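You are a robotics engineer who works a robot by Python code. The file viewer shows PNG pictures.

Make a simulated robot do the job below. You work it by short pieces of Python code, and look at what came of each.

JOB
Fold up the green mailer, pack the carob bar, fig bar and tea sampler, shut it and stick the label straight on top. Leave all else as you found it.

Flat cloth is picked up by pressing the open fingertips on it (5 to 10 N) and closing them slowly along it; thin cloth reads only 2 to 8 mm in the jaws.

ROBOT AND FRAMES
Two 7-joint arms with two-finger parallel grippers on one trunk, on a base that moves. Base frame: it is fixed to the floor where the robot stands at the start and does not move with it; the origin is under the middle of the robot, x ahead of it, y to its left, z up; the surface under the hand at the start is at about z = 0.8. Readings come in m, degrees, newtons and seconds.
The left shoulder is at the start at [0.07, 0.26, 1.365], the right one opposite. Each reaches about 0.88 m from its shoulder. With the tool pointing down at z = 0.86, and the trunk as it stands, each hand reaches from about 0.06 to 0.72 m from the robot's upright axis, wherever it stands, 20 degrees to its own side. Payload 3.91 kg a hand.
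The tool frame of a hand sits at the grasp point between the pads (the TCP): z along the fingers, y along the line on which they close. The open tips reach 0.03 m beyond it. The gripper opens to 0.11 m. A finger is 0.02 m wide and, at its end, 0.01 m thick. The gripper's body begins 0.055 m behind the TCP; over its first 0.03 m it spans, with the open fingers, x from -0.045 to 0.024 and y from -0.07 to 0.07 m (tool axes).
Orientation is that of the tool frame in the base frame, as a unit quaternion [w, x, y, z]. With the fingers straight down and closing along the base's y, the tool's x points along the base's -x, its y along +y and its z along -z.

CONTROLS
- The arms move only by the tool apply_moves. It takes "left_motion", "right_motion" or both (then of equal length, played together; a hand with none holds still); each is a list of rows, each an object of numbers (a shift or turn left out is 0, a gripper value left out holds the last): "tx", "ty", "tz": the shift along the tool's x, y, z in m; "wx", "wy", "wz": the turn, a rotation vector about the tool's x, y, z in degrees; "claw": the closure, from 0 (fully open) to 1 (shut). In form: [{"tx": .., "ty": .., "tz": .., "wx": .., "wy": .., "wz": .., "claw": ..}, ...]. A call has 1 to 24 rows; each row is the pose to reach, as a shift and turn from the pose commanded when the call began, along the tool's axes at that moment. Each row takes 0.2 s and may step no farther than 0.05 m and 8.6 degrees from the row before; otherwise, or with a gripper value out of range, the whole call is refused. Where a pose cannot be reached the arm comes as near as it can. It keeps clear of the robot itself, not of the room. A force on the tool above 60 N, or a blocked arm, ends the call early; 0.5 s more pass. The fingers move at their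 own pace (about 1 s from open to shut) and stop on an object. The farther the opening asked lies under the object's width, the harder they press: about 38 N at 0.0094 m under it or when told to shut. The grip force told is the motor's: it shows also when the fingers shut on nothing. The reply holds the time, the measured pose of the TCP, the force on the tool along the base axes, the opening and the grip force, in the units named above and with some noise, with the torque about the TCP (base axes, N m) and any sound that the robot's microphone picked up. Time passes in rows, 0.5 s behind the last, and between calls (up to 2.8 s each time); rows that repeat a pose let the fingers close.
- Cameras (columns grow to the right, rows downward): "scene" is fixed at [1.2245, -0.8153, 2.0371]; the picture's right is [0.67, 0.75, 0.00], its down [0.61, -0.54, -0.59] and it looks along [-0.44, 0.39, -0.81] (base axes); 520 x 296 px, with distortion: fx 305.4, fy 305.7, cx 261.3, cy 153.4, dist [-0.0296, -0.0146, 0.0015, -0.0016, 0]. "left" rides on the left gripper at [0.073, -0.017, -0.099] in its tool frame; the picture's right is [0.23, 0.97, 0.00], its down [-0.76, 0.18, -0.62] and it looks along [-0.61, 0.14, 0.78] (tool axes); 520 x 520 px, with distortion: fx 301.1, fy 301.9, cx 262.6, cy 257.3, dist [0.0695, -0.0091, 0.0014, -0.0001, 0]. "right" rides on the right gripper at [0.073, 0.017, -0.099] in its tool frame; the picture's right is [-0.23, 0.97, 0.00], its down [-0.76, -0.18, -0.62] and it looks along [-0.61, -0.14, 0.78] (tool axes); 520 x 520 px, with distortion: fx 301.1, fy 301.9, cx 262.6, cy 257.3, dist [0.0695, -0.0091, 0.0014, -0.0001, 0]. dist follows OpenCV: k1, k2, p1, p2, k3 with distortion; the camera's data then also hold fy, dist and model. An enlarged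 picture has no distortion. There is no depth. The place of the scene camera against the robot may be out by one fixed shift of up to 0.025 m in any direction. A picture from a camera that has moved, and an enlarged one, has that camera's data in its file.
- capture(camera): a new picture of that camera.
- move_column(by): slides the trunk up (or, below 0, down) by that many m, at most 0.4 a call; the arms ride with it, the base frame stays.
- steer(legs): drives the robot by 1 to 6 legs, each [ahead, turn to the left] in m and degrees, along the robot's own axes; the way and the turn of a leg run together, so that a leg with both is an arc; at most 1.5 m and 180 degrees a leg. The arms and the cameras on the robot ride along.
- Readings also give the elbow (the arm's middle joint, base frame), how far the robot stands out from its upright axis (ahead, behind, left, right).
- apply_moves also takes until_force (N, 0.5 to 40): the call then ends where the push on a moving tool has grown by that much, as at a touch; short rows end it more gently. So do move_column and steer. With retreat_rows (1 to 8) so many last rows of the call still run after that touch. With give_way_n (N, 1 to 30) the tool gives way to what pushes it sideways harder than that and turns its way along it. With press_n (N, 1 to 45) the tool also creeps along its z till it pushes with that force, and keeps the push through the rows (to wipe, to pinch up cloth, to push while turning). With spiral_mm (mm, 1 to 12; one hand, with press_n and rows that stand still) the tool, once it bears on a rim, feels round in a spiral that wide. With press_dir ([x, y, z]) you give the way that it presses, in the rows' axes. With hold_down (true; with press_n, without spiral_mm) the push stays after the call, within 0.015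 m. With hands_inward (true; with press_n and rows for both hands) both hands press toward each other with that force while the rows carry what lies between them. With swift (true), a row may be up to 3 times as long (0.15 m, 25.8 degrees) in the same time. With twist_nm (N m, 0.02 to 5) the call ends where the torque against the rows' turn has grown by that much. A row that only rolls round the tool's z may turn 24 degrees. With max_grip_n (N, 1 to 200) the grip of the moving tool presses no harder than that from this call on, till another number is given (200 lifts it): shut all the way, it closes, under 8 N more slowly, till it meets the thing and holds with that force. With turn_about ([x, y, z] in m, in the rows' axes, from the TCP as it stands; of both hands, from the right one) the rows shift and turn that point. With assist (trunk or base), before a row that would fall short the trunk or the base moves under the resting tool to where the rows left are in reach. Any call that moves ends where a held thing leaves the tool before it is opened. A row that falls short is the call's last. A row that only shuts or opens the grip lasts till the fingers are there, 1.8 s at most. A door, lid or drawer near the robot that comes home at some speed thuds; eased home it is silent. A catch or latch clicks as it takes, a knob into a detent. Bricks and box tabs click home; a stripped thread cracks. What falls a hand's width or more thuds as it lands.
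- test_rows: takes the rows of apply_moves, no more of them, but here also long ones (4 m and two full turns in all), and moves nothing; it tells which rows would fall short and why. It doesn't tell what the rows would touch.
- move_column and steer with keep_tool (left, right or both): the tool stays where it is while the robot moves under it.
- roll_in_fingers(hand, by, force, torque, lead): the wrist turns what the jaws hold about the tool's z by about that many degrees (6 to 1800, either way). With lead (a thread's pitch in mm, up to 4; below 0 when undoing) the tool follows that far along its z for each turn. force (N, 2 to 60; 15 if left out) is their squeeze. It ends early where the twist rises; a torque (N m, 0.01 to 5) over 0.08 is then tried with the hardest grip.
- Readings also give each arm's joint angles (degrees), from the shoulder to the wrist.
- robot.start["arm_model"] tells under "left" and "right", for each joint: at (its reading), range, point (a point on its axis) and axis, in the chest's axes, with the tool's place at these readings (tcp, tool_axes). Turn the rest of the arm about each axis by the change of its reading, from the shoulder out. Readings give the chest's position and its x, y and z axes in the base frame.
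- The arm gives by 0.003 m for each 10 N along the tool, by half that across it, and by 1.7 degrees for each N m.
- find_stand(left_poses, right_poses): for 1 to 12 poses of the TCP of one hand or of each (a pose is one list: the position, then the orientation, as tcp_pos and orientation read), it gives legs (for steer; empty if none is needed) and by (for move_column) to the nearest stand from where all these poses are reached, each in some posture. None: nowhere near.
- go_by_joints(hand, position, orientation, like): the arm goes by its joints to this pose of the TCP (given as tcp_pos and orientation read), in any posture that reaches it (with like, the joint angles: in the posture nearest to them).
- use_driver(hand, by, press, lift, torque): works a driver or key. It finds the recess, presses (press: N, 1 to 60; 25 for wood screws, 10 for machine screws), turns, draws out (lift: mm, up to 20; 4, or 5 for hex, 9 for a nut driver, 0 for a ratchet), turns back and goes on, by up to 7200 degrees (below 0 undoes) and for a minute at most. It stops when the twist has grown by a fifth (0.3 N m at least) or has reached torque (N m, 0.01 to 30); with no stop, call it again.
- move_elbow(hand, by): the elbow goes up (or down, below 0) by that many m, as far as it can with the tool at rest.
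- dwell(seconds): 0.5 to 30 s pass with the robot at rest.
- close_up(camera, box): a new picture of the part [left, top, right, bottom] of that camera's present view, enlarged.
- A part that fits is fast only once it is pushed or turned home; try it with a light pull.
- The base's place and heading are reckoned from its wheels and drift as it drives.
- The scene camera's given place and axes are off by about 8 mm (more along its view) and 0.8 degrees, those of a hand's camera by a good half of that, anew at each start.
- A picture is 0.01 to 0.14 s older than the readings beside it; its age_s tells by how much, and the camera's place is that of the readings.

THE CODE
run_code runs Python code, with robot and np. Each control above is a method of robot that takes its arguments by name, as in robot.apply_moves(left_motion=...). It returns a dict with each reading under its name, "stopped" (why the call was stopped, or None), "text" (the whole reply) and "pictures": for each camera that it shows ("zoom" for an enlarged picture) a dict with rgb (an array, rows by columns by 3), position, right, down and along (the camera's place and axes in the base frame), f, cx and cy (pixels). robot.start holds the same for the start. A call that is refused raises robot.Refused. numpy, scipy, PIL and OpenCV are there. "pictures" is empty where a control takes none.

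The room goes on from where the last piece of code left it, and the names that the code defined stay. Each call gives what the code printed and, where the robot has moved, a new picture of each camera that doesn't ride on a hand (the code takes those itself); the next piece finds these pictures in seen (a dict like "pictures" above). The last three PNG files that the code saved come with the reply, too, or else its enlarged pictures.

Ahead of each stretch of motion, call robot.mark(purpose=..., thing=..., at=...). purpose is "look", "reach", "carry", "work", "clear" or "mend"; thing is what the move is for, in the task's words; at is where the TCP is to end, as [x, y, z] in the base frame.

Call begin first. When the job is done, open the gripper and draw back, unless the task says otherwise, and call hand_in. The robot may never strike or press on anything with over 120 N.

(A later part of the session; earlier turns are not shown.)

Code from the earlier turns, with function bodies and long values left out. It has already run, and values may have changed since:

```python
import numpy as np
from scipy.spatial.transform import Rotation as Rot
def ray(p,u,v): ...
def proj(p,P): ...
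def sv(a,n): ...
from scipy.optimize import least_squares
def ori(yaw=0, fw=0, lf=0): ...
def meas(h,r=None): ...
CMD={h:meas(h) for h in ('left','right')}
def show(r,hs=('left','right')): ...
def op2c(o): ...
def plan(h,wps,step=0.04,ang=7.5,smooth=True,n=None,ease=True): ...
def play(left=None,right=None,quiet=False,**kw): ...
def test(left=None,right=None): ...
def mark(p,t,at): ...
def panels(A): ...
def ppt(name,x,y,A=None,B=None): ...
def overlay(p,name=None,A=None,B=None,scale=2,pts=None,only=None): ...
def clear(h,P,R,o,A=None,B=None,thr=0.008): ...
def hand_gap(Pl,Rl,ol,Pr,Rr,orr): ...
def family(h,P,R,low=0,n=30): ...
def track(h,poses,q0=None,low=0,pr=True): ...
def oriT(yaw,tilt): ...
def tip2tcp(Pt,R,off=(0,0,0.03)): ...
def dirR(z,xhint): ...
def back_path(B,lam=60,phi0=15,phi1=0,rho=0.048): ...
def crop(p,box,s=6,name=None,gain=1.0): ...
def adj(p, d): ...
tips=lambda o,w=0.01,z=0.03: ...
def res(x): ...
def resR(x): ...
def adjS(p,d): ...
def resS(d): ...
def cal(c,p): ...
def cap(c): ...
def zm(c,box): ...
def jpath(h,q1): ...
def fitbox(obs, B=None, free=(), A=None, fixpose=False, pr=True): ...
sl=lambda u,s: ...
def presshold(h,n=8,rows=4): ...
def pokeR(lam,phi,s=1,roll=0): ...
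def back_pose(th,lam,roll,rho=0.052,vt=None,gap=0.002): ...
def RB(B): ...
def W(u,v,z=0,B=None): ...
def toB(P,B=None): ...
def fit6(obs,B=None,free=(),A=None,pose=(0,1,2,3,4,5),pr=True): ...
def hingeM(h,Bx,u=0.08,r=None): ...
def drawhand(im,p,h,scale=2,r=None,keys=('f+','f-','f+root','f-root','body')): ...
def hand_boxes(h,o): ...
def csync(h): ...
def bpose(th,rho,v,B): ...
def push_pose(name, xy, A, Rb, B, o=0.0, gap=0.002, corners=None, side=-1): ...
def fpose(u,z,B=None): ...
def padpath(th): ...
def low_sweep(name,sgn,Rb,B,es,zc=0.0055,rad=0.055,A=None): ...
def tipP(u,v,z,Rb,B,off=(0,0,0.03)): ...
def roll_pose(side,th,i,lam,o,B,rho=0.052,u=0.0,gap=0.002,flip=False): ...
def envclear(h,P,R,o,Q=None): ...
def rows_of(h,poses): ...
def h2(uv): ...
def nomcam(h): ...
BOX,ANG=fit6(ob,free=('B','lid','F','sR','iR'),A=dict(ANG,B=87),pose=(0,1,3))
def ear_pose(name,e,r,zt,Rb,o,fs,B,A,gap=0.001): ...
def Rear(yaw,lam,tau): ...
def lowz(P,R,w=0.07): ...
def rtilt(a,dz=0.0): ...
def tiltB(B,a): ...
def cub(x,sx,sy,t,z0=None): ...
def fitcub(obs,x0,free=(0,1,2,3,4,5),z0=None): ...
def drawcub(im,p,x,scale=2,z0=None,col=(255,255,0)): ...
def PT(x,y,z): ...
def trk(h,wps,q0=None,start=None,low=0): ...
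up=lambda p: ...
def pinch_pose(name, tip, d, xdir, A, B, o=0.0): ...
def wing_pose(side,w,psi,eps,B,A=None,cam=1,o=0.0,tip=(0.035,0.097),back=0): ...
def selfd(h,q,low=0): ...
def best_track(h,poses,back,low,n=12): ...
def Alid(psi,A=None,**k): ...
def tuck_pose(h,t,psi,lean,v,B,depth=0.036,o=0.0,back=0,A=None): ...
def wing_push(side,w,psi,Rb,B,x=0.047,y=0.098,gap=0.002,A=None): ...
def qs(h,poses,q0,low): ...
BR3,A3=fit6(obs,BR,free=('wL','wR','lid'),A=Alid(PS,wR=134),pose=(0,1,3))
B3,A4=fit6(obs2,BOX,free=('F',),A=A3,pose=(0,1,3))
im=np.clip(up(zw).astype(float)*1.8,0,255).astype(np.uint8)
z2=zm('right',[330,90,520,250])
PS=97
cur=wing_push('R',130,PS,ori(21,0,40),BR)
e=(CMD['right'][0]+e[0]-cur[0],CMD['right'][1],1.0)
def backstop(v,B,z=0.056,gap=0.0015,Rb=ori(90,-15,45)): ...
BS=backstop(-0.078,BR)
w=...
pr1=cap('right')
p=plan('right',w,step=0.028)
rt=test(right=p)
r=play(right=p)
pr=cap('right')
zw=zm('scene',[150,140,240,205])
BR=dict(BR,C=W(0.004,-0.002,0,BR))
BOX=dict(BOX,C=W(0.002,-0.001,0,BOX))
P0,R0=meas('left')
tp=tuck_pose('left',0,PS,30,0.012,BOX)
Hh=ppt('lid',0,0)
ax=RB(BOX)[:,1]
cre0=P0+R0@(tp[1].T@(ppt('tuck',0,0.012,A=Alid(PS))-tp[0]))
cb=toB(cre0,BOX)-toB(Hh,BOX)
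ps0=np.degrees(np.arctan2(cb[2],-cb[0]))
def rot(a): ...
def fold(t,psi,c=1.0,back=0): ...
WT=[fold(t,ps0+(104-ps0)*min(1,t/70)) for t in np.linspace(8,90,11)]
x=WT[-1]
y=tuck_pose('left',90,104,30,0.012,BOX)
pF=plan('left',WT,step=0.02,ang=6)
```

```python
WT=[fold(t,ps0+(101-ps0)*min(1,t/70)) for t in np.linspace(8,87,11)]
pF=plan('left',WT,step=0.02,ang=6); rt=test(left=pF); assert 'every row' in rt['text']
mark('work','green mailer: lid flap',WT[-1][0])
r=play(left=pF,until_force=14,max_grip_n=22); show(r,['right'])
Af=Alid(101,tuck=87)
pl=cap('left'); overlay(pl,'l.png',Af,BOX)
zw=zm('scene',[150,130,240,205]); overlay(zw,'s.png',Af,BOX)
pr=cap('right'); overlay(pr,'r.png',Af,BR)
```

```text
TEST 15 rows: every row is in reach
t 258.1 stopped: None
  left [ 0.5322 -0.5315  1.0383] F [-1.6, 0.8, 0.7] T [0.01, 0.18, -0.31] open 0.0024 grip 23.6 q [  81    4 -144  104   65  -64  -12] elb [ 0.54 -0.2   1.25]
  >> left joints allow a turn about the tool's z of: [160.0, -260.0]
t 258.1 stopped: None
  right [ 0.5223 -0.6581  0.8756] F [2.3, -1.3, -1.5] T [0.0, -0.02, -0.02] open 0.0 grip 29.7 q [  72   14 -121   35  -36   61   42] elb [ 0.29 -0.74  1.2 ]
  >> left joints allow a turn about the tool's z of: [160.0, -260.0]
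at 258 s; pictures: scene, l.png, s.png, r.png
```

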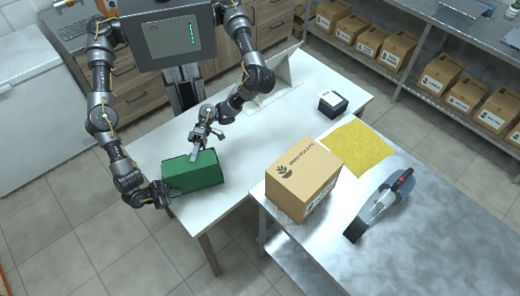

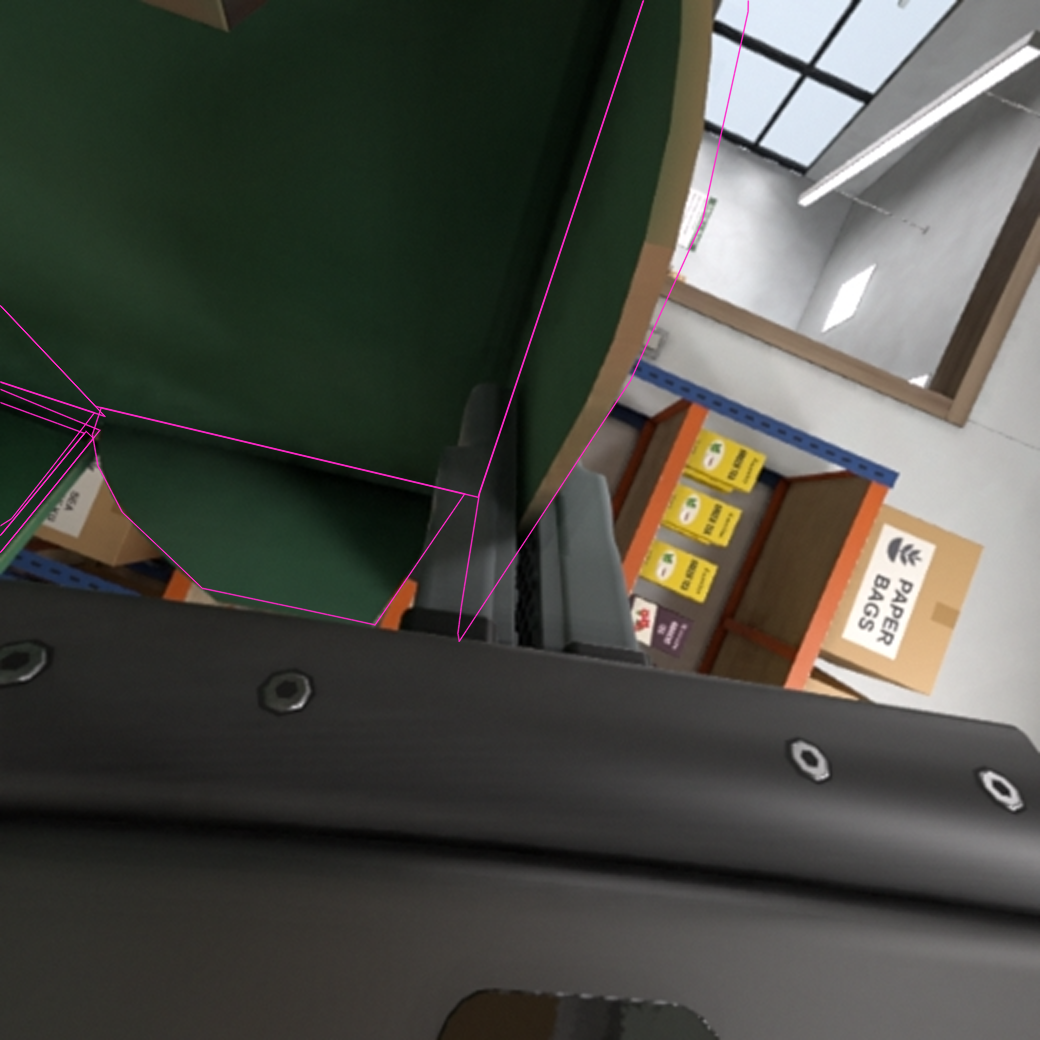

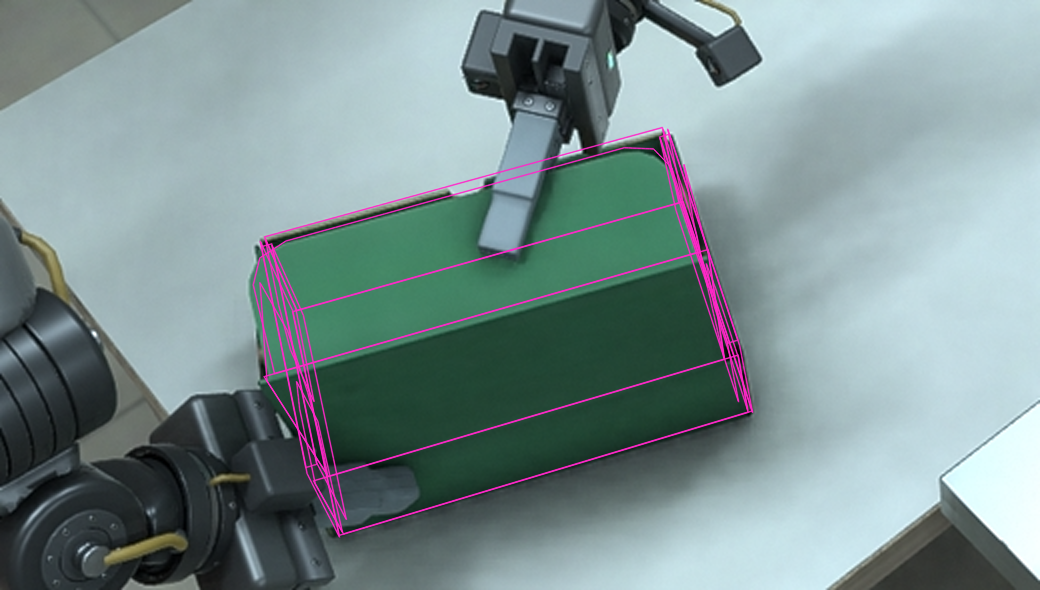

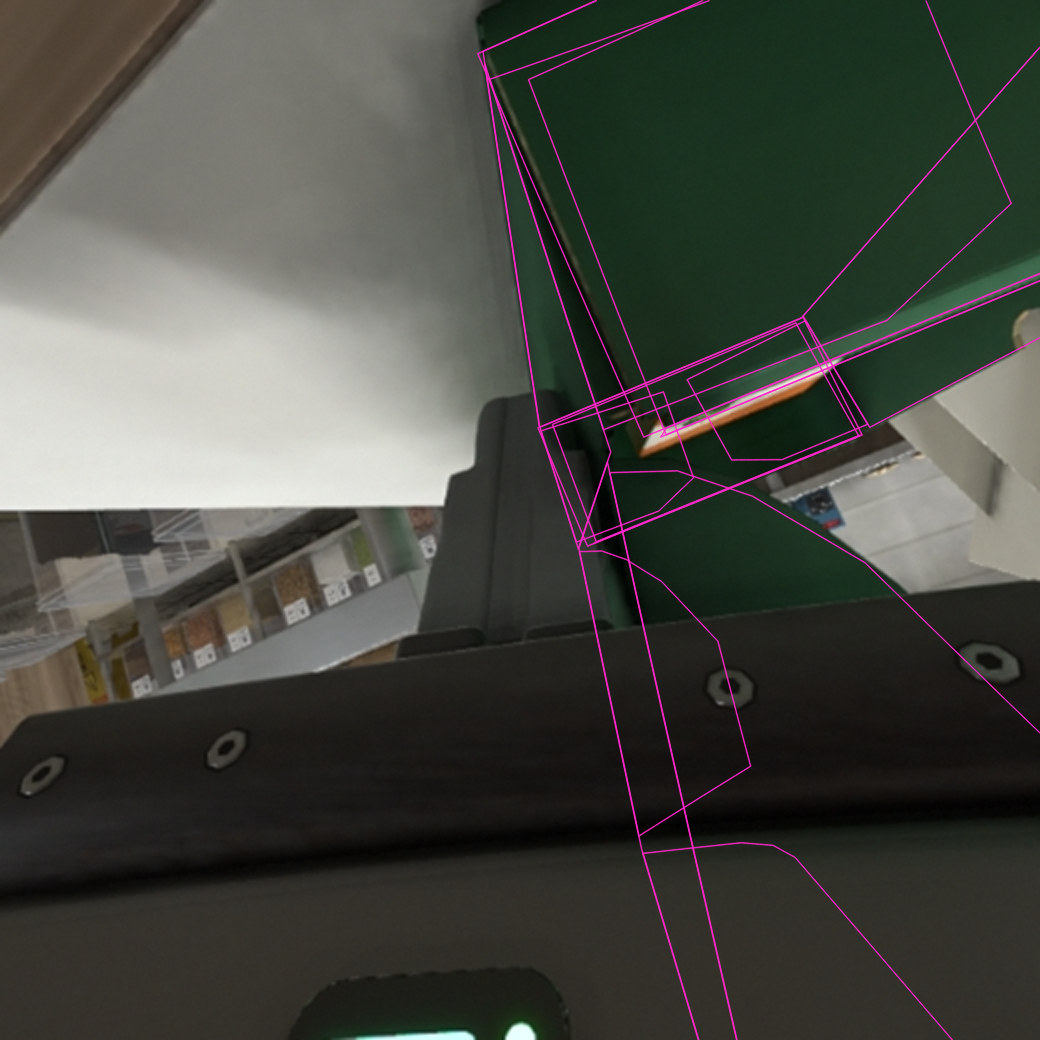

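```python
def tuck_push(psi,t,xf,lam,lat,B,gapr=0.003,omax=0.066,v=0.0,gap=0.002,A=None,o=None):
    Rb=ori(-90,lam,-lat); A=Alid(psi,A,tuck=t); pn=panels(A); TL_=pn['lid'][0]
    def pose(o):
        cs=np.array([(a,-(o/2+b),0.03) for a in (-0.01,0.01) for b in (0,0.01)])
        P,R,c=push_pose('tuck',(xf,v),A,Rb,B,o=o,corners=cs,gap=gap)
        d=min(-(toB(P+R@np.array([a,o/2,0.03]),B)-TL_[:3,3])@TL_[:3,2] for a in (-0.01,0.01))-0.002
        return (P,R,c),d
    if o is None:
        o=omax
        for oo in np.arange(0.045,0.1,0.0005):
            if pose(oo)[1]>=gapr: o=oo; break
    w,d=pose(o); return w,o,d
KC=[(96,57,20,16),(85,61,20,15),(72,63,20,13),(58,64,20,11),(45,65,20,9),(34,67,20,8)]
WC=[]
for ps,t,lam,lat in KC:
    w,o,d=tuck_push(ps,t,0.046,lam,lat,BOX,o=0.062); WC.append(w)
    print(ps,t,np.round(toB(w[0],BOX),3),'o %.3f gap %.3f'%(o,d),clear('left',w[0],w[1],o,Alid(ps,tuck=t),BOX,0.008),'%.3f'%hand_gap(w[0],w[1],o,*CMD['right'],0))
for ps,t in ((30,70),(27.5,78),(26,87),(25,95),(22,94),(19,93)):
    w,o,d=tuck_push(ps,t,0.044,20,6,BOX,gapr=0.002)
    print(ps,t,np.round(toB(w[0],BOX),3),'o %.3f gap %.3f'%(o,d),clear('left',w[0],w[1],o,Alid(ps,tuck=t),BOX,0.008),np.round(toB(ppt('tuck',0.066,0,A=Alid(ps,tuck=t)),BOX),3))
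a1=fold(72,98); a2=fold(58,96,op2c(0.012)); a3=fold(54,96,op2c(0.024),back=0.046)
w0,_,_=tuck_push(96,56,0.064,29,21,BOX,o=0.048,gap=0.016)
wA=[a1,a2,a3,w0,WC[0]]
pA=plan('left',wA,step=0.02)
for x in pA: print(np.round(toB(x[0],BOX),3),round(0.11*(1-x[2]),3),clear('left',x[0],x[1],0.11*(1-x[2]),Alid(96,tuck=56),BOX,0.006))
test(left=pA+WC[1:]+[w]); track('left',pA+WC[1:]+[w])
```

```text
96 57 [0.095 0.01  0.3  ] o 0.062 gap 0.023 ['f-/tuck 3'] 0.153
85 61 [0.058 0.009 0.291] o 0.062 gap 0.026 ['f-/tuck 3'] 0.157
72 63 [0.018 0.008 0.273] o 0.062 gap 0.027 ['f-/tuck 2'] 0.153
58 64 [-0.017  0.007  0.244] o 0.062 gap 0.024 ['f-/tuck 2'] 0.146
45 65 [-0.043  0.006  0.21 ] o 0.062 gap 0.018 ['f-/tuck 2'] 0.139
34 67 [-0.058  0.005  0.178] o 0.062 gap 0.011 ['f-/tuck 3'] 0.136
30 70 [-0.063  0.004  0.164] o 0.054 gap 0.002 ['f+/lid 4', 'f-/tuck 2'] [-0.097 -0.     0.108]
27.5 78 [-0.059  0.004  0.154] o 0.059 gap 0.002 ['f+/lid 4', 'f-/tuck 2'] [-0.091  0.     0.093]
26 87 [-0.054  0.004  0.146] o 0.063 gap 0.002 ['f+/lid 4', 'f-/tuck 2'] [-0.083 -0.     0.083]
25 95 [-0.048  0.004  0.14 ] o 0.065 gap 0.002 ['f+/lid 4', 'f-/tuck 3'] [-0.075  0.     0.076]
22 94 [-0.048  0.004  0.133] o 0.069 gap 0.002 ['f+/lid 5', 'f-/tuck 3'] [-0.076  0.     0.068]
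19 93 [-0.048  0.004  0.125] o 0.074 gap 0.002 ['f+/lid 4', 'f-/tuck 3'] [-0.076  0.     0.06 ]
[0.059 0.027 0.241] 0.0 ['f+/tuck -3', 'f+root/tuck 1', 'f-/tuck 5']
[0.058 0.027 0.248] 0.0 ['f+/tuck -4', 'f+root/tuck -3', 'f-/tuck 4']
[0.058 0.027 0.254] 0.006 ['f+/tuck -3', 'f+root/tuck -6']
[0.058 0.027 0.261] 0.013 ['f+/tuck 5', 'f+root/tuck 5']
[0.046 0.038 0.273] 0.018 []
[0.033 0.049 0.286] 0.023 []
[0.036 0.047 0.297] 0.029 []
[0.049 0.035 0.309] 0.035 ['f-/tuck 3']
[0.066 0.021 0.319] 0.042 []
[0.08  0.013 0.322] 0.049 []
[0.091 0.01  0.309] 0.058 []
[0.095 0.01  0.3  ] 0.062 ['f-/tuck 2']
TEST 18 rows: every row is in reach
   end q [  77   -8 -106   93  -75  -35  102] err 0.0003 clr 0.170 elb [ 0.5  -0.28  1.24]
at 258 s; pictures: scene
```

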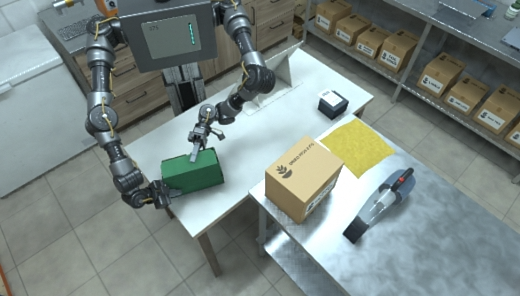

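```python
wm,_,_=tuck_push(96,54,0.086,40,26,BOX,o=0.034,gap=0.009)
w0,_,_=tuck_push(96,55,0.06,27,20,BOX,o=0.052,gap=0.012)
wA=[a1,a2,a3,wm,w0,WC[0]]
pA=plan('left',wA,step=0.024)
print([c for x in pA[5:] for c in clear('left',x[0],x[1],0.11*(1-x[2]),Alid(96,tuck=55),BOX,0.007)])
mark('reach','green mailer: lid',WC[0][0])
r=play(left=pA,max_grip_n=200); show(r,['right'])
Af=Alid(96,tuck=57)
pl=cap('left'); overlay(pl,'l.png',Af,BOX)
zw=zm('scene',[150,130,240,205]); overlay(zw,'s.png',Af,BOX)
```

```text
['f-/tuck 6', 'f-/tuck 2']
  !! off by left [ 0.0027 -0.0037  0.0018]
t 261.1 stopped: None
  left [ 0.5603 -0.5608  1.1049] F [1.3, 0.0, -0.1] T [-0.01, 0.03, -0.02] open 0.0614 grip 0.1 q [ 92   2 -89  81 -72 -15  79] elb [ 0.54 -0.23  1.34]
  >> left joints allow a turn about the tool's z of: [280.0, -100.0]
t 261.1 stopped: None
  right [ 0.5222 -0.6581  0.8754] F [0.0, -0.5, -0.5] T [-0.02, 0.0, 0.04] open 0.0 grip 29.7 q [  72   15 -120   36  -36   61   42] elb [ 0.29 -0.74  1.2 ]
  >> left joints allow a turn about the tool's z of: [280.0, -100.0]
at 261 s; pictures: scene, l.png, s.png
```

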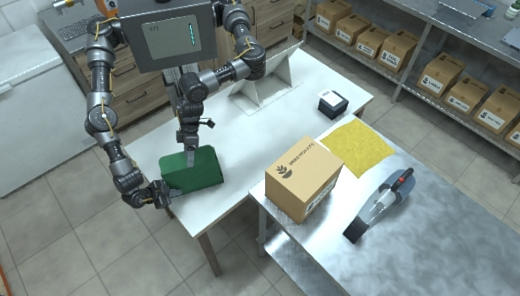

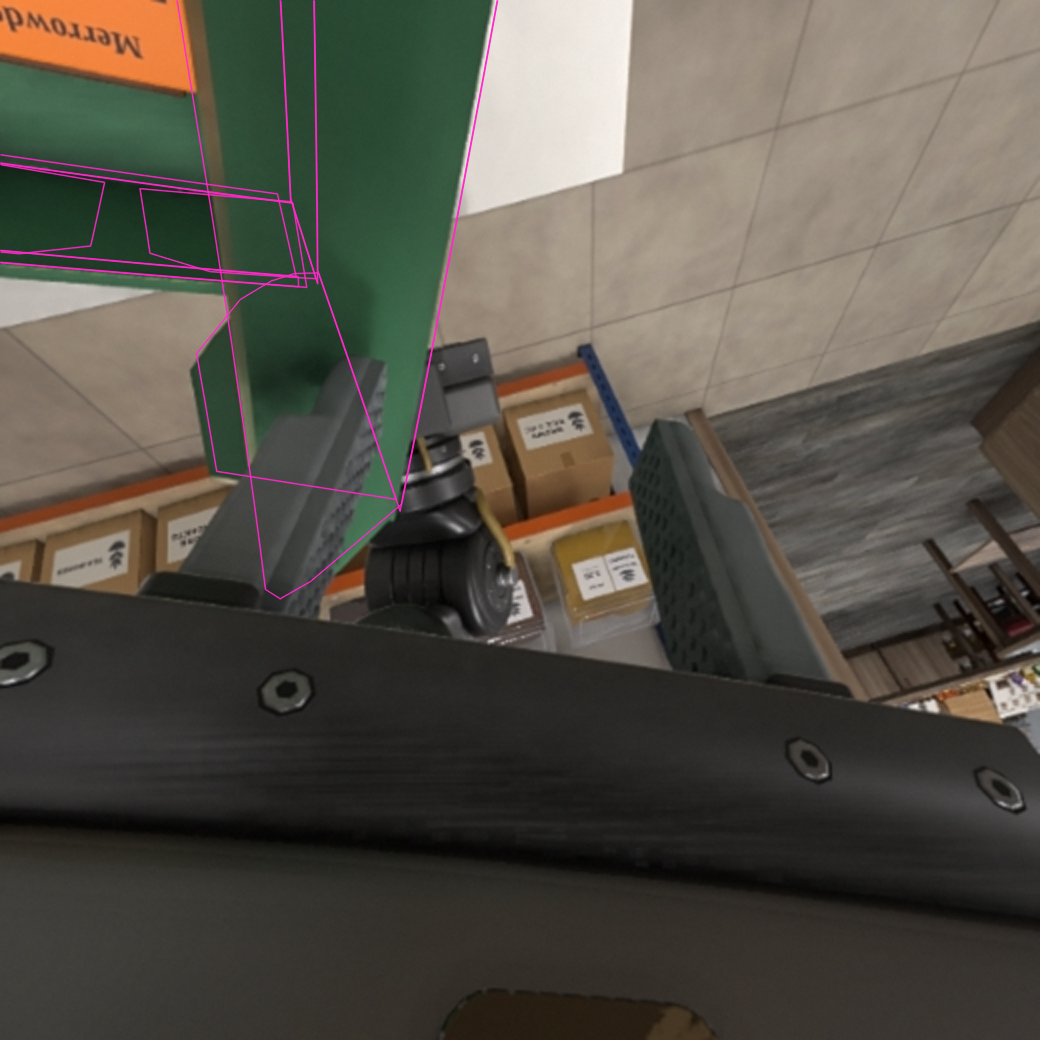

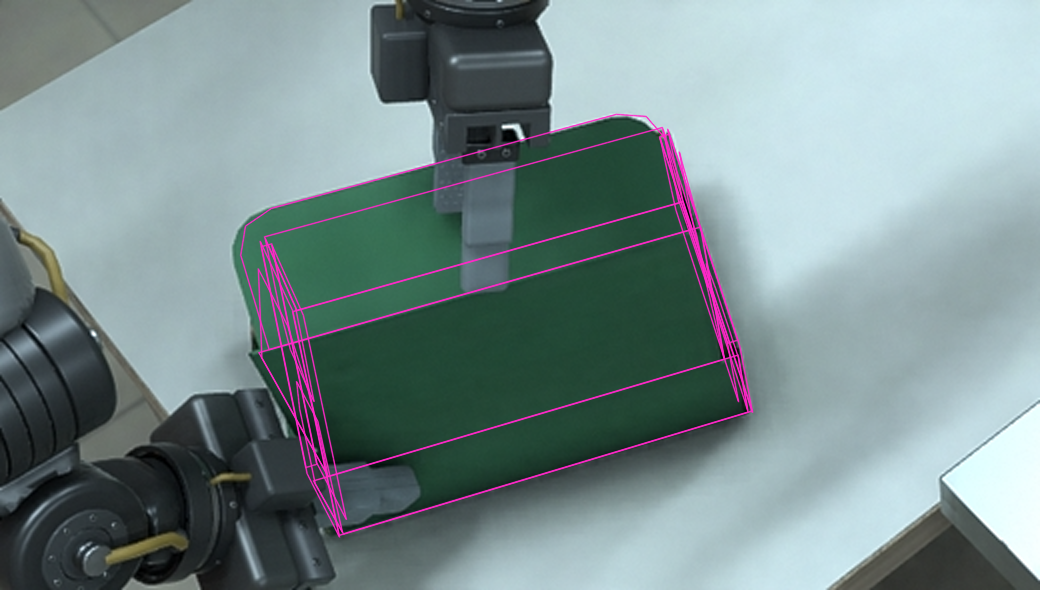

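```python
pB=plan('left',WC[1:],step=0.018); n=len(pB)
Pb0,Rb0=CMD['right']; eu,ev=RB(BR)[:,0],RB(BR)[:,1]
sl_r=[(Pb0+eu*du+ev*dv,Rb0,1.0) for du,dv in ((0.003,0.008),(0.004,0.026),(0.004,0.044),(0.002,0.054))]
pr_=[(Pb0,Rb0,1.0)]*(n-4)+sl_r
print(n,clear('right',*sl_r[-1][:2],0,Alid(34,tuck=67),BR,0.015),clear('right',*sl_r[1][:2],0,Alid(45,tuck=67),BR,0.015),min(hand_gap(a[0],a[1],0.062,b[0],b[1],0) for a,b in zip(pB,pr_)))
rt=test(left=pB,right=pr_); assert 'every row' in rt['text']
mark('work','green mailer: lid',WC[-1][0])
r=play(left=pB,right=pr_,until_force=8)
Af=Alid(34,tuck=67)
pl=cap('left'); overlay(pl,'l.png',Af,BOX)
zw=zm('scene',[150,130,240,205]); overlay(zw,'s.png',Af,BOX)
pr=cap('right'); overlay(pr,'r.png',Af,BR)
```

```text
13 ['f+/B 2', 'f+root/B 1', 'f-/B 11', 'body/lid 14', 'f+/lid 4', 'f+root/lid 2', 'f-/lid 14'] ['f+/B 4', 'f+root/B 3', 'f-/B 14', 'f+/lid 6', 'f+root/lid 4'] 0.09664971308634955
TEST 13 rows: every row is in reach
  !! off by left [ 0.0008 -0.0041  0.0025]
t 270.1 stopped: None
  left [ 0.4139 -0.51    0.9834] F [-2.2, 0.1, 2.4] T [0.07, 0.12, 0.07] open 0.0615 grip 0.8 q [  91  -10 -112  103  -69  -26  114] elb [ 0.5  -0.3   1.33]
  right [ 0.5443 -0.6084  0.8748] F [0.3, -0.1, -0.3] T [-0.02, 0.02, 0.01] open 0.0 grip 29.3 q [  71    9 -118   34  -37   58   44] elb [ 0.31 -0.72  1.19]
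  >> left joints allow a turn about the tool's z of: [290.0, -60.0] | right joints allow a turn about the tool's z of: [140.0, -260.0] | heard: click, click
at 270 s; pictures: scene, l.png, s.png, r.png
```

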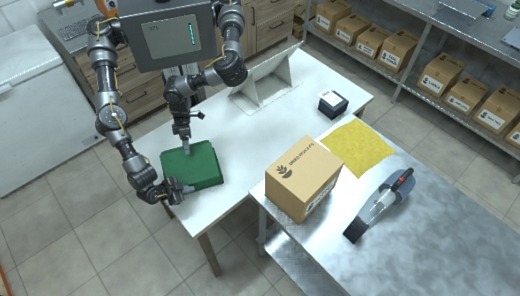

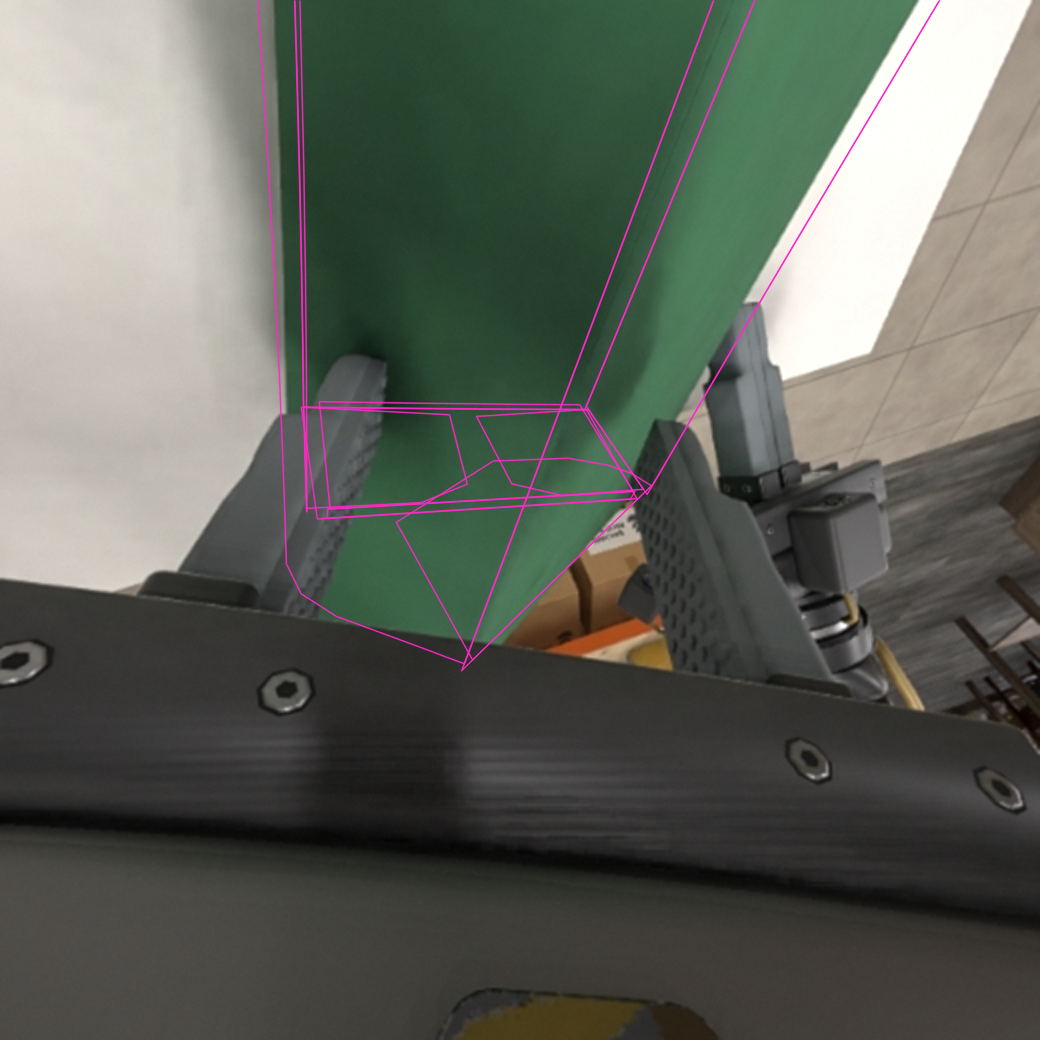

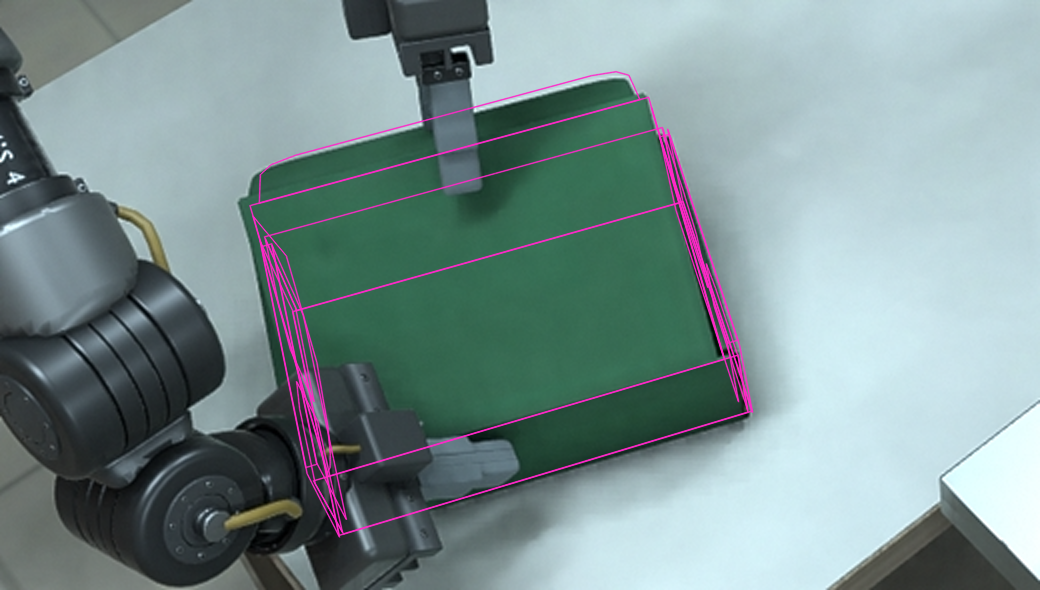

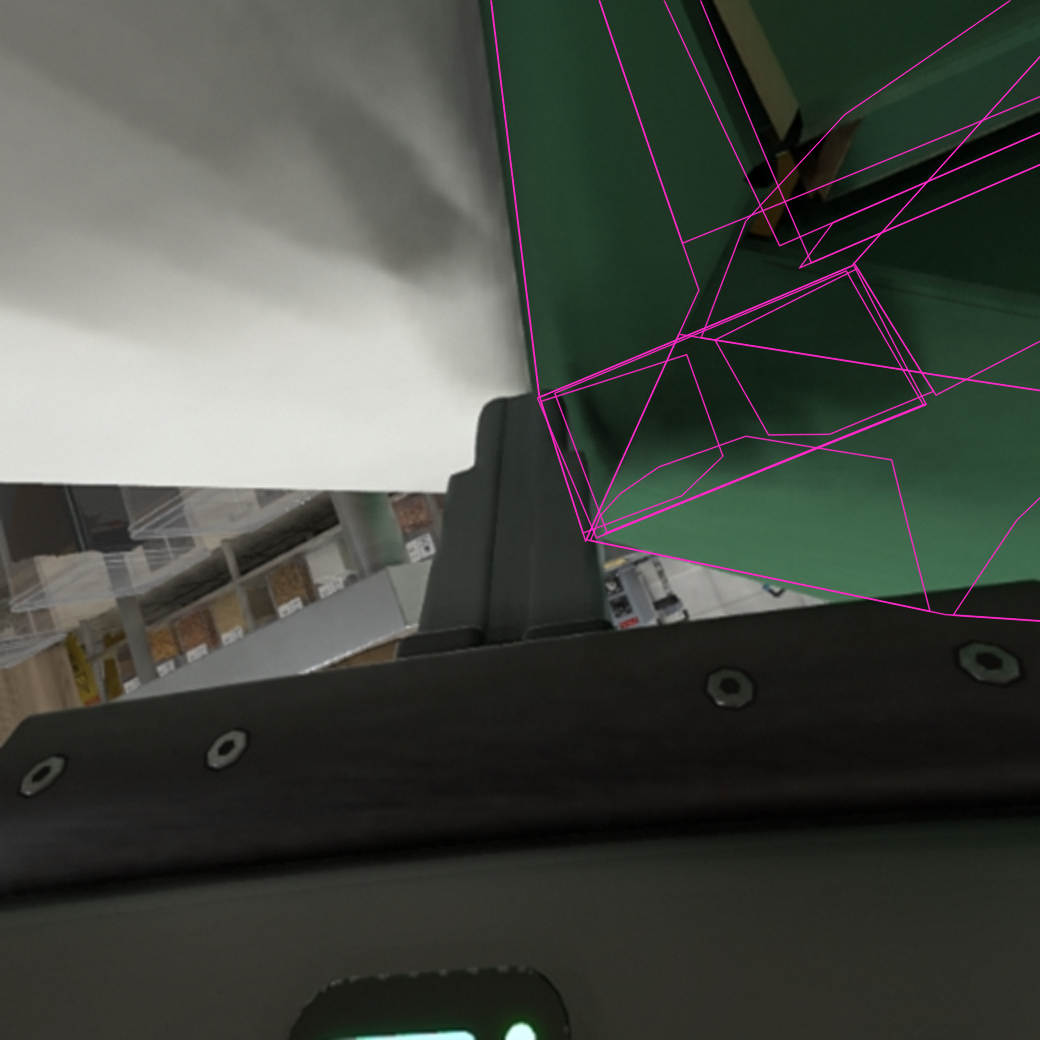

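```python
obs=[(zw,'lid',(0.153,-0.111),h2((239,201))),(zw,'lid',(0.153,0.111),h2((645,94))),(zw,'lid',(0.0,0.111),h2((719,356))),(zw,'base',(0.08,0.1215),h2((749,417))),(zw,'tuck',(0.061,0.1),h2((624,80)))]
print([np.round(proj(p,ppt(n,*xy,A=Af,B=BOX))[0]*2+.5) for p,n,xy,_ in obs])
B5,A5=fit6(obs,BOX,free=('B','lid','tuck'),A=Af,pose=(0,1,3)); print('psi',180-A5['B']-A5['lid'], RB(BOX).T@(B5['C']-BOX['C']))
overlay(pl,'l.png',A5,B5); overlay(zw,'s.png',A5,B5)
P,R=meas('left'); print(toB(P+R@[0,-0.031,0.03],B5),toB(P+R@[0,0.031,0.03],B5))
z3=zm('left',[300,100,440,240]); sv(up(z3),'z.png')
```

```text
[array([250., 205.]), array([648.,  97.]), array([724., 359.]), array([752., 411.]), array([616.,  71.])]
box [ 0.4664 -0.5334  0.8028] th -22.2 pitch 0.0 roll 0.0 {'B': 89.9, 'lid': 43.7, 'tuck': 87.1} res [ 0.2 -0.4  1.8  0.  -0.4 -0.   0.1 -0.  -1.9  0.5]
psi 46.478480363609044 [ 0.0019 -0.0013  0.    ]
[-0.0763 -0.0032  0.1422] [-0.018  -0.0008  0.1632]
at 270 s; pictures: l.png, s.png, z.png
```

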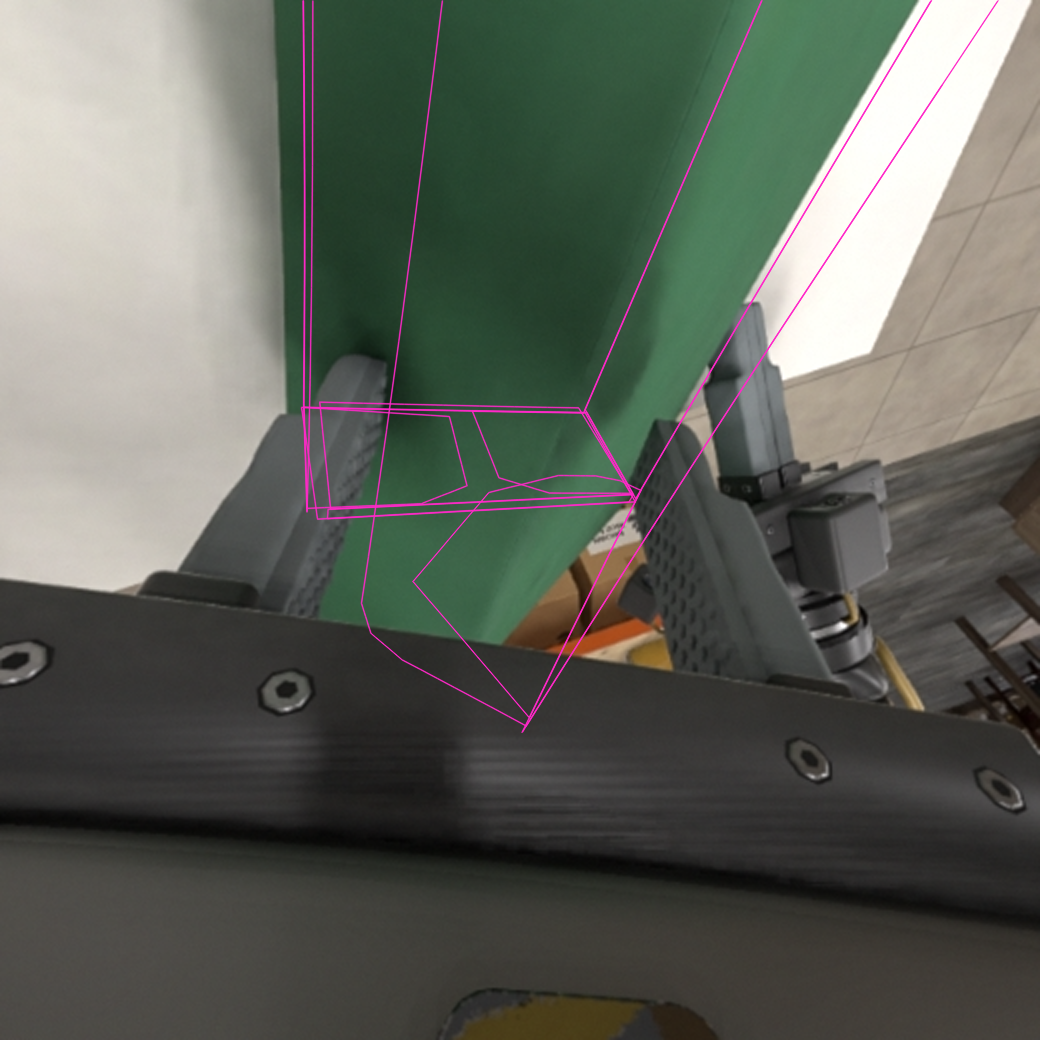

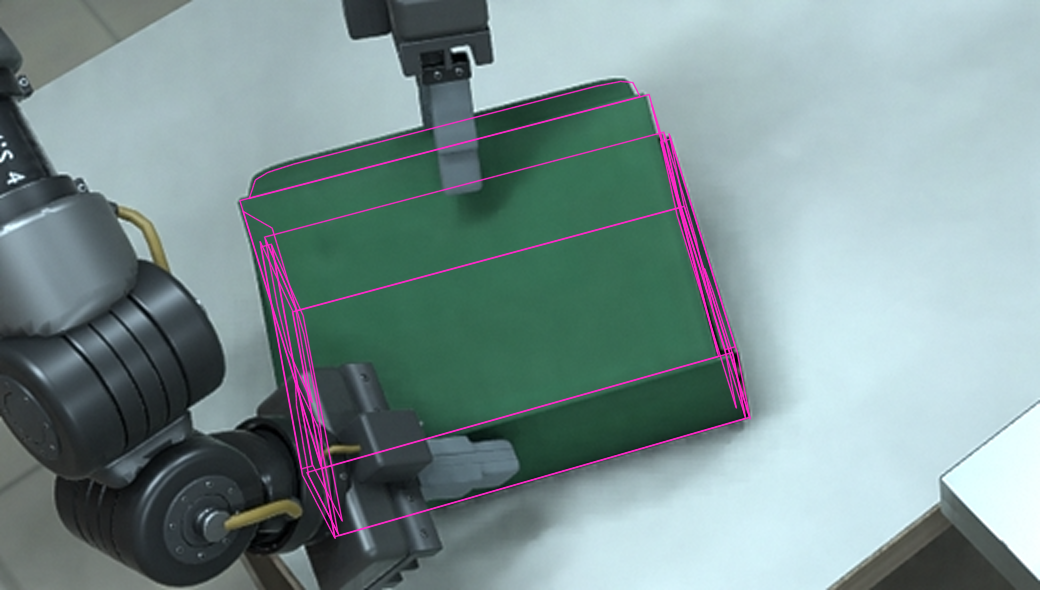

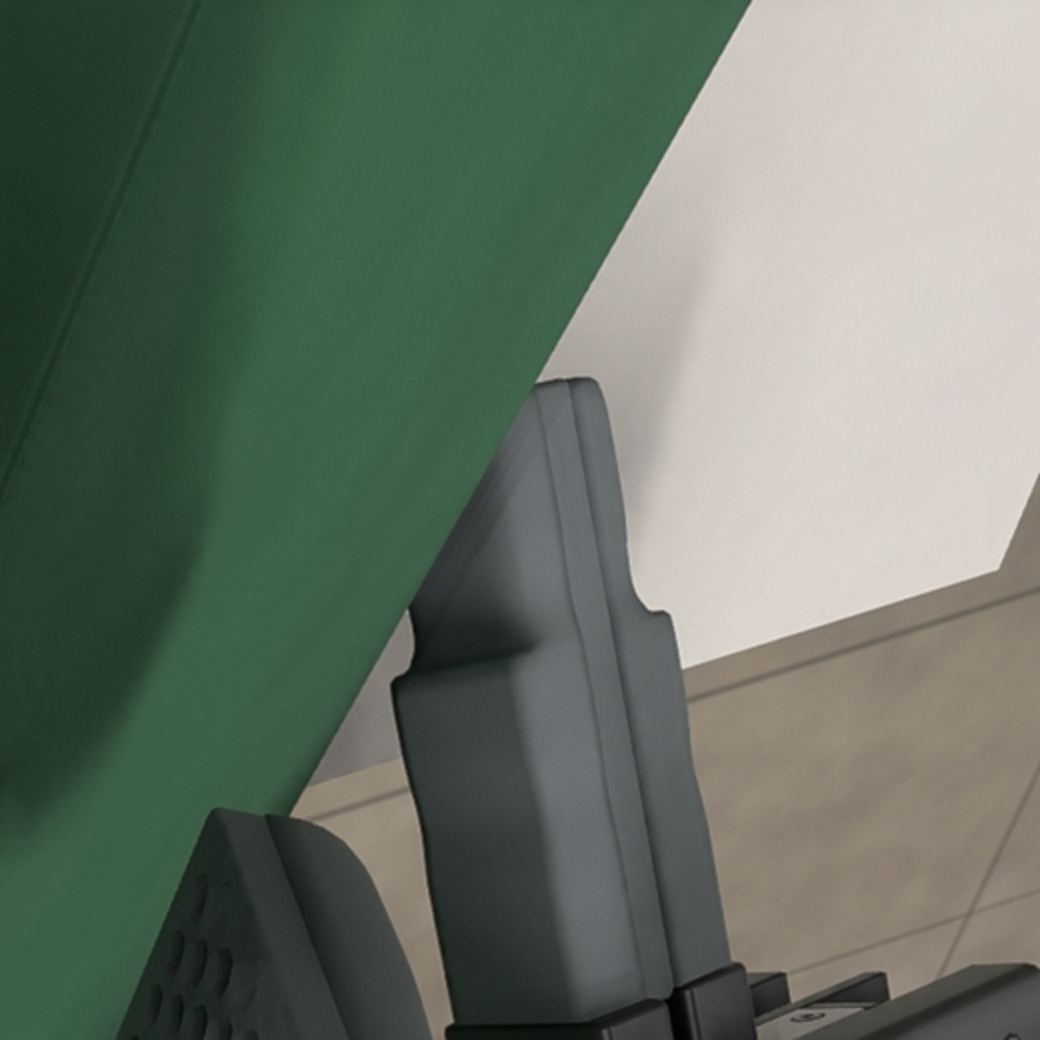

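```python
def fitL(pts,lines,B,A,free,pose=(0,1,3),pri=None):
    A=dict(A); b0=np.r_[B['C'],B['th'],0,0]; pose=list(pose); n=len(pose)
    def un(x):
        b=b0.copy(); b[pose]=x[:n]; Ax=dict(A); Ax.update({k:float(x[n+i]) for i,k in enumerate(free)}); return dict(C=b[:3],th=b[3],pitch=b[4],roll=b[5]),Ax
    x0=np.r_[b0[pose],[A[k] for k in free]]; sc=np.r_[np.array([.01,.01,.01,3,3,3])[pose],[10]*len(free)]
    def f(x):
        Bx,Ax=un(x); pn=panels(Ax); out=[]
        P3=lambda nm,xy:W(*(pn[nm][0]@np.array([xy[0],xy[1],xy[2] if len(xy)>2 else 0,1]))[:3],B=Bx)
        for p,nm,xy,uv in pts: out+=list((proj(p,P3(nm,xy))[0]-h2(uv))*600/max(600,p['f']))
        for p,nm,a,b,uvs in lines:
            a3,b3=P3(nm,a),P3(nm,b)
            for uv in uvs:
                o,w=ray(p,*h2(uv)); nn=np.cross(a3-o,b3-o); out.append(600*(nn@w)/np.linalg.norm(nn)/np.linalg.norm(w))
        return np.r_[out,0.3*(x-x0)/sc]
    s=least_squares(f,x0,x_scale=sc); Bx,Ax=un(s.x)
    print('box',np.round(Bx['C'],4),'th %.1f'%Bx['th'],{k:round(Ax[k],1) for k in free},'psi %.1f'%(180-Ax['B']-Ax['lid']),'res',np.round(s.fun[:-len(x0)],1)); return Bx,Ax
pts=[(zw,'lid',(0.153,-0.111,-0.002),(239,201)),(zw,'lid',(0.153,0.111,-0.002),(645,94)),(zw,'base',(0.082,0.1215),(749,417))]
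lines=[(pl,'tuck',(0.066,-0.08,-0.002),(0.066,0.08,-0.002),[(274,0),(287,410)]),(z3,'tuck',(0,-0.08,-0.002),(0,0.08,-0.002),[(200,0),(2,495)]),(z3,'lid',(0,-0.08,-0.002),(0,0.08,-0.002),[(752,0),(290,818)])]
B5,A5=fitL(pts,lines,BOX,Af,('B','lid','tuck'))
overlay(pl,'l.png',A5,B5); overlay(zw,'s.png',A5,B5)
print(RB(BOX).T@(B5['C']-BOX['C']),toB(P+R@[0,-0.031,0.03],B5),toB(ppt('tuck',0.046,0,A=A5,B=B5),B5))
```

```text
box [ 0.4661 -0.5349  0.8028] th -21.8 {'B': 94.3, 'lid': 47.6, 'tuck': 80.1} psi 38.1 res [ 0.  -2.5 -1.  -2.3 -0.2  0.6  0.3 -0.3 -0.1  0.1 -0.8 -0.2]
[ 0.0022 -0.0028  0.    ] [-0.0766 -0.0013  0.1422] [-0.0801 -0.      0.1375]
at 270 s; pictures: l.png, s.png
```

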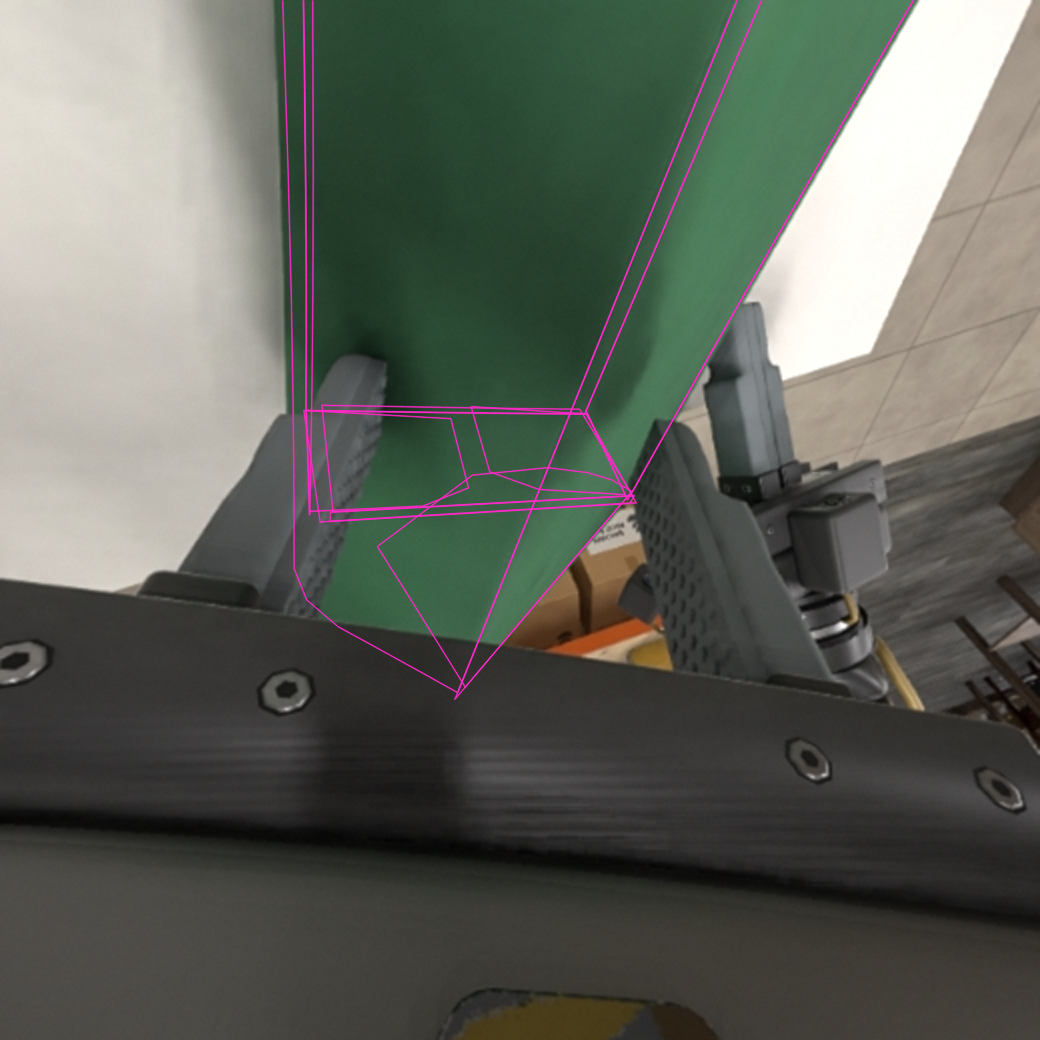

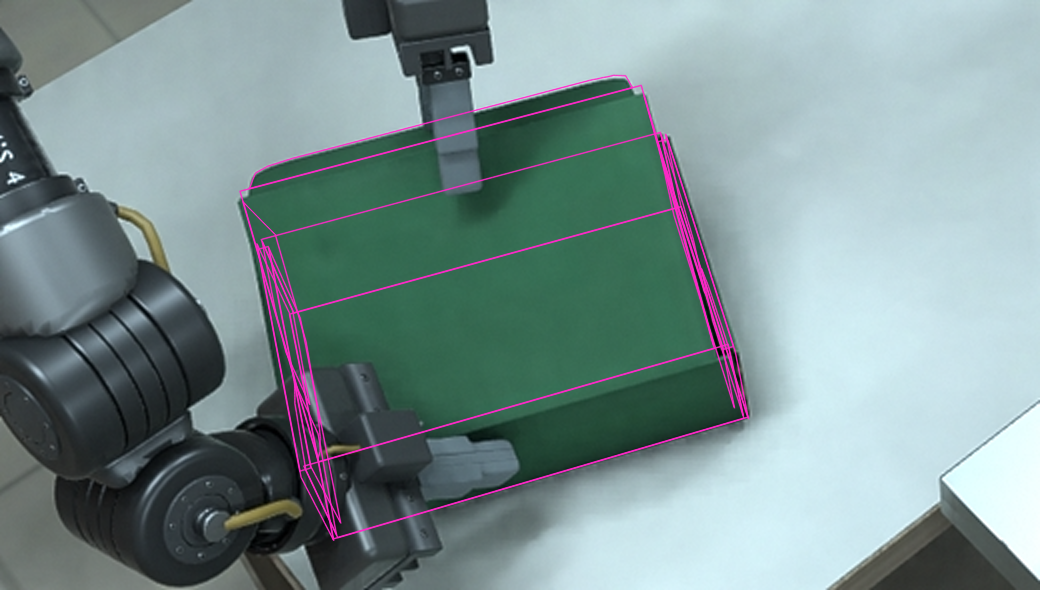

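```python
BOX=B5; ANG.update(B=91,F=86)
w,o,d=tuck_push(37,78,0.043,20,8,BOX,o=0.062); print('model vs measured now',RB(BOX).T@(meas('left')[0]-w[0]),RB(BOX).T@(CMD['left'][0]-w[0]))
WD=[]
for ps,t in ((34,84),(31.5,90),(29,96)):
    w,o,d=tuck_push(ps,t,0.043,20,7,BOX,gapr=0.003); WD.append(w); print(ps,t,np.round(toB(w[0],BOX),3),o,np.round(toB(ppt('tuck',0.066,0,A=Alid(ps,tuck=t)),BOX),3))
Pb1=CMD['right'][0]-eu*0.0045
pD=plan('left',WD,step=0.008,ease=False)
mark('work','green mailer: lid flap',WD[-1][0])
r=play(left=pD,right=[(Pb1,Rb0,1.0)],until_force=10)
Af=Alid(29,tuck=96)
pl=cap('left'); overlay(pl,'l.png',Af,BOX); sv(np.clip(up(pl)*1.4,0,255).astype(np.uint8),'l2.png')
zw=zm('scene',[150,130,240,205]); overlay(zw,'s.png',Af,BOX)
```

```text
model vs measured now [-0.0021 -0.0012 -0.0012] [-0.0044  0.0022 -0.0037]
34 84 [-0.06   0.004  0.169] 0.05450000000000001 [-0.091 -0.     0.109]
31.5 90 [-0.058  0.004  0.16 ] 0.05800000000000001 [-0.086  0.     0.098]
29 96 [-0.055  0.004  0.151] 0.06050000000000001 [-0.081 -0.     0.087]
  !! off by left [ 0.0003 -0.0018  0.0025]
  !! off by right [ 0.0027 -0.0028 -0.0007]
t 271.6 stopped: None
  left [ 0.4171 -0.5123  0.9563] F [-3.4, 3.3, 2.1] T [0.12, 0.11, -0.02] open 0.0607 grip 1.4 q [  89  -11 -115  100  -66  -26  111] elb [ 0.5  -0.3   1.31]
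  right [ 0.5419 -0.6074  0.8748] F [4.8, -1.7, 0.1] T [-0.07, -0.08, -0.05] open 0.0 grip 28.8 q [  71   11 -116   38  -38   56   44] elb [ 0.31 -0.73  1.2 ]
  >> left joints allow a turn about the tool's z of: [290.0, -60.0] | right joints allow a turn about the tool's z of: [140.0, -260.0]
at 272 s; pictures: scene, l.png, l2.png, s.png
```

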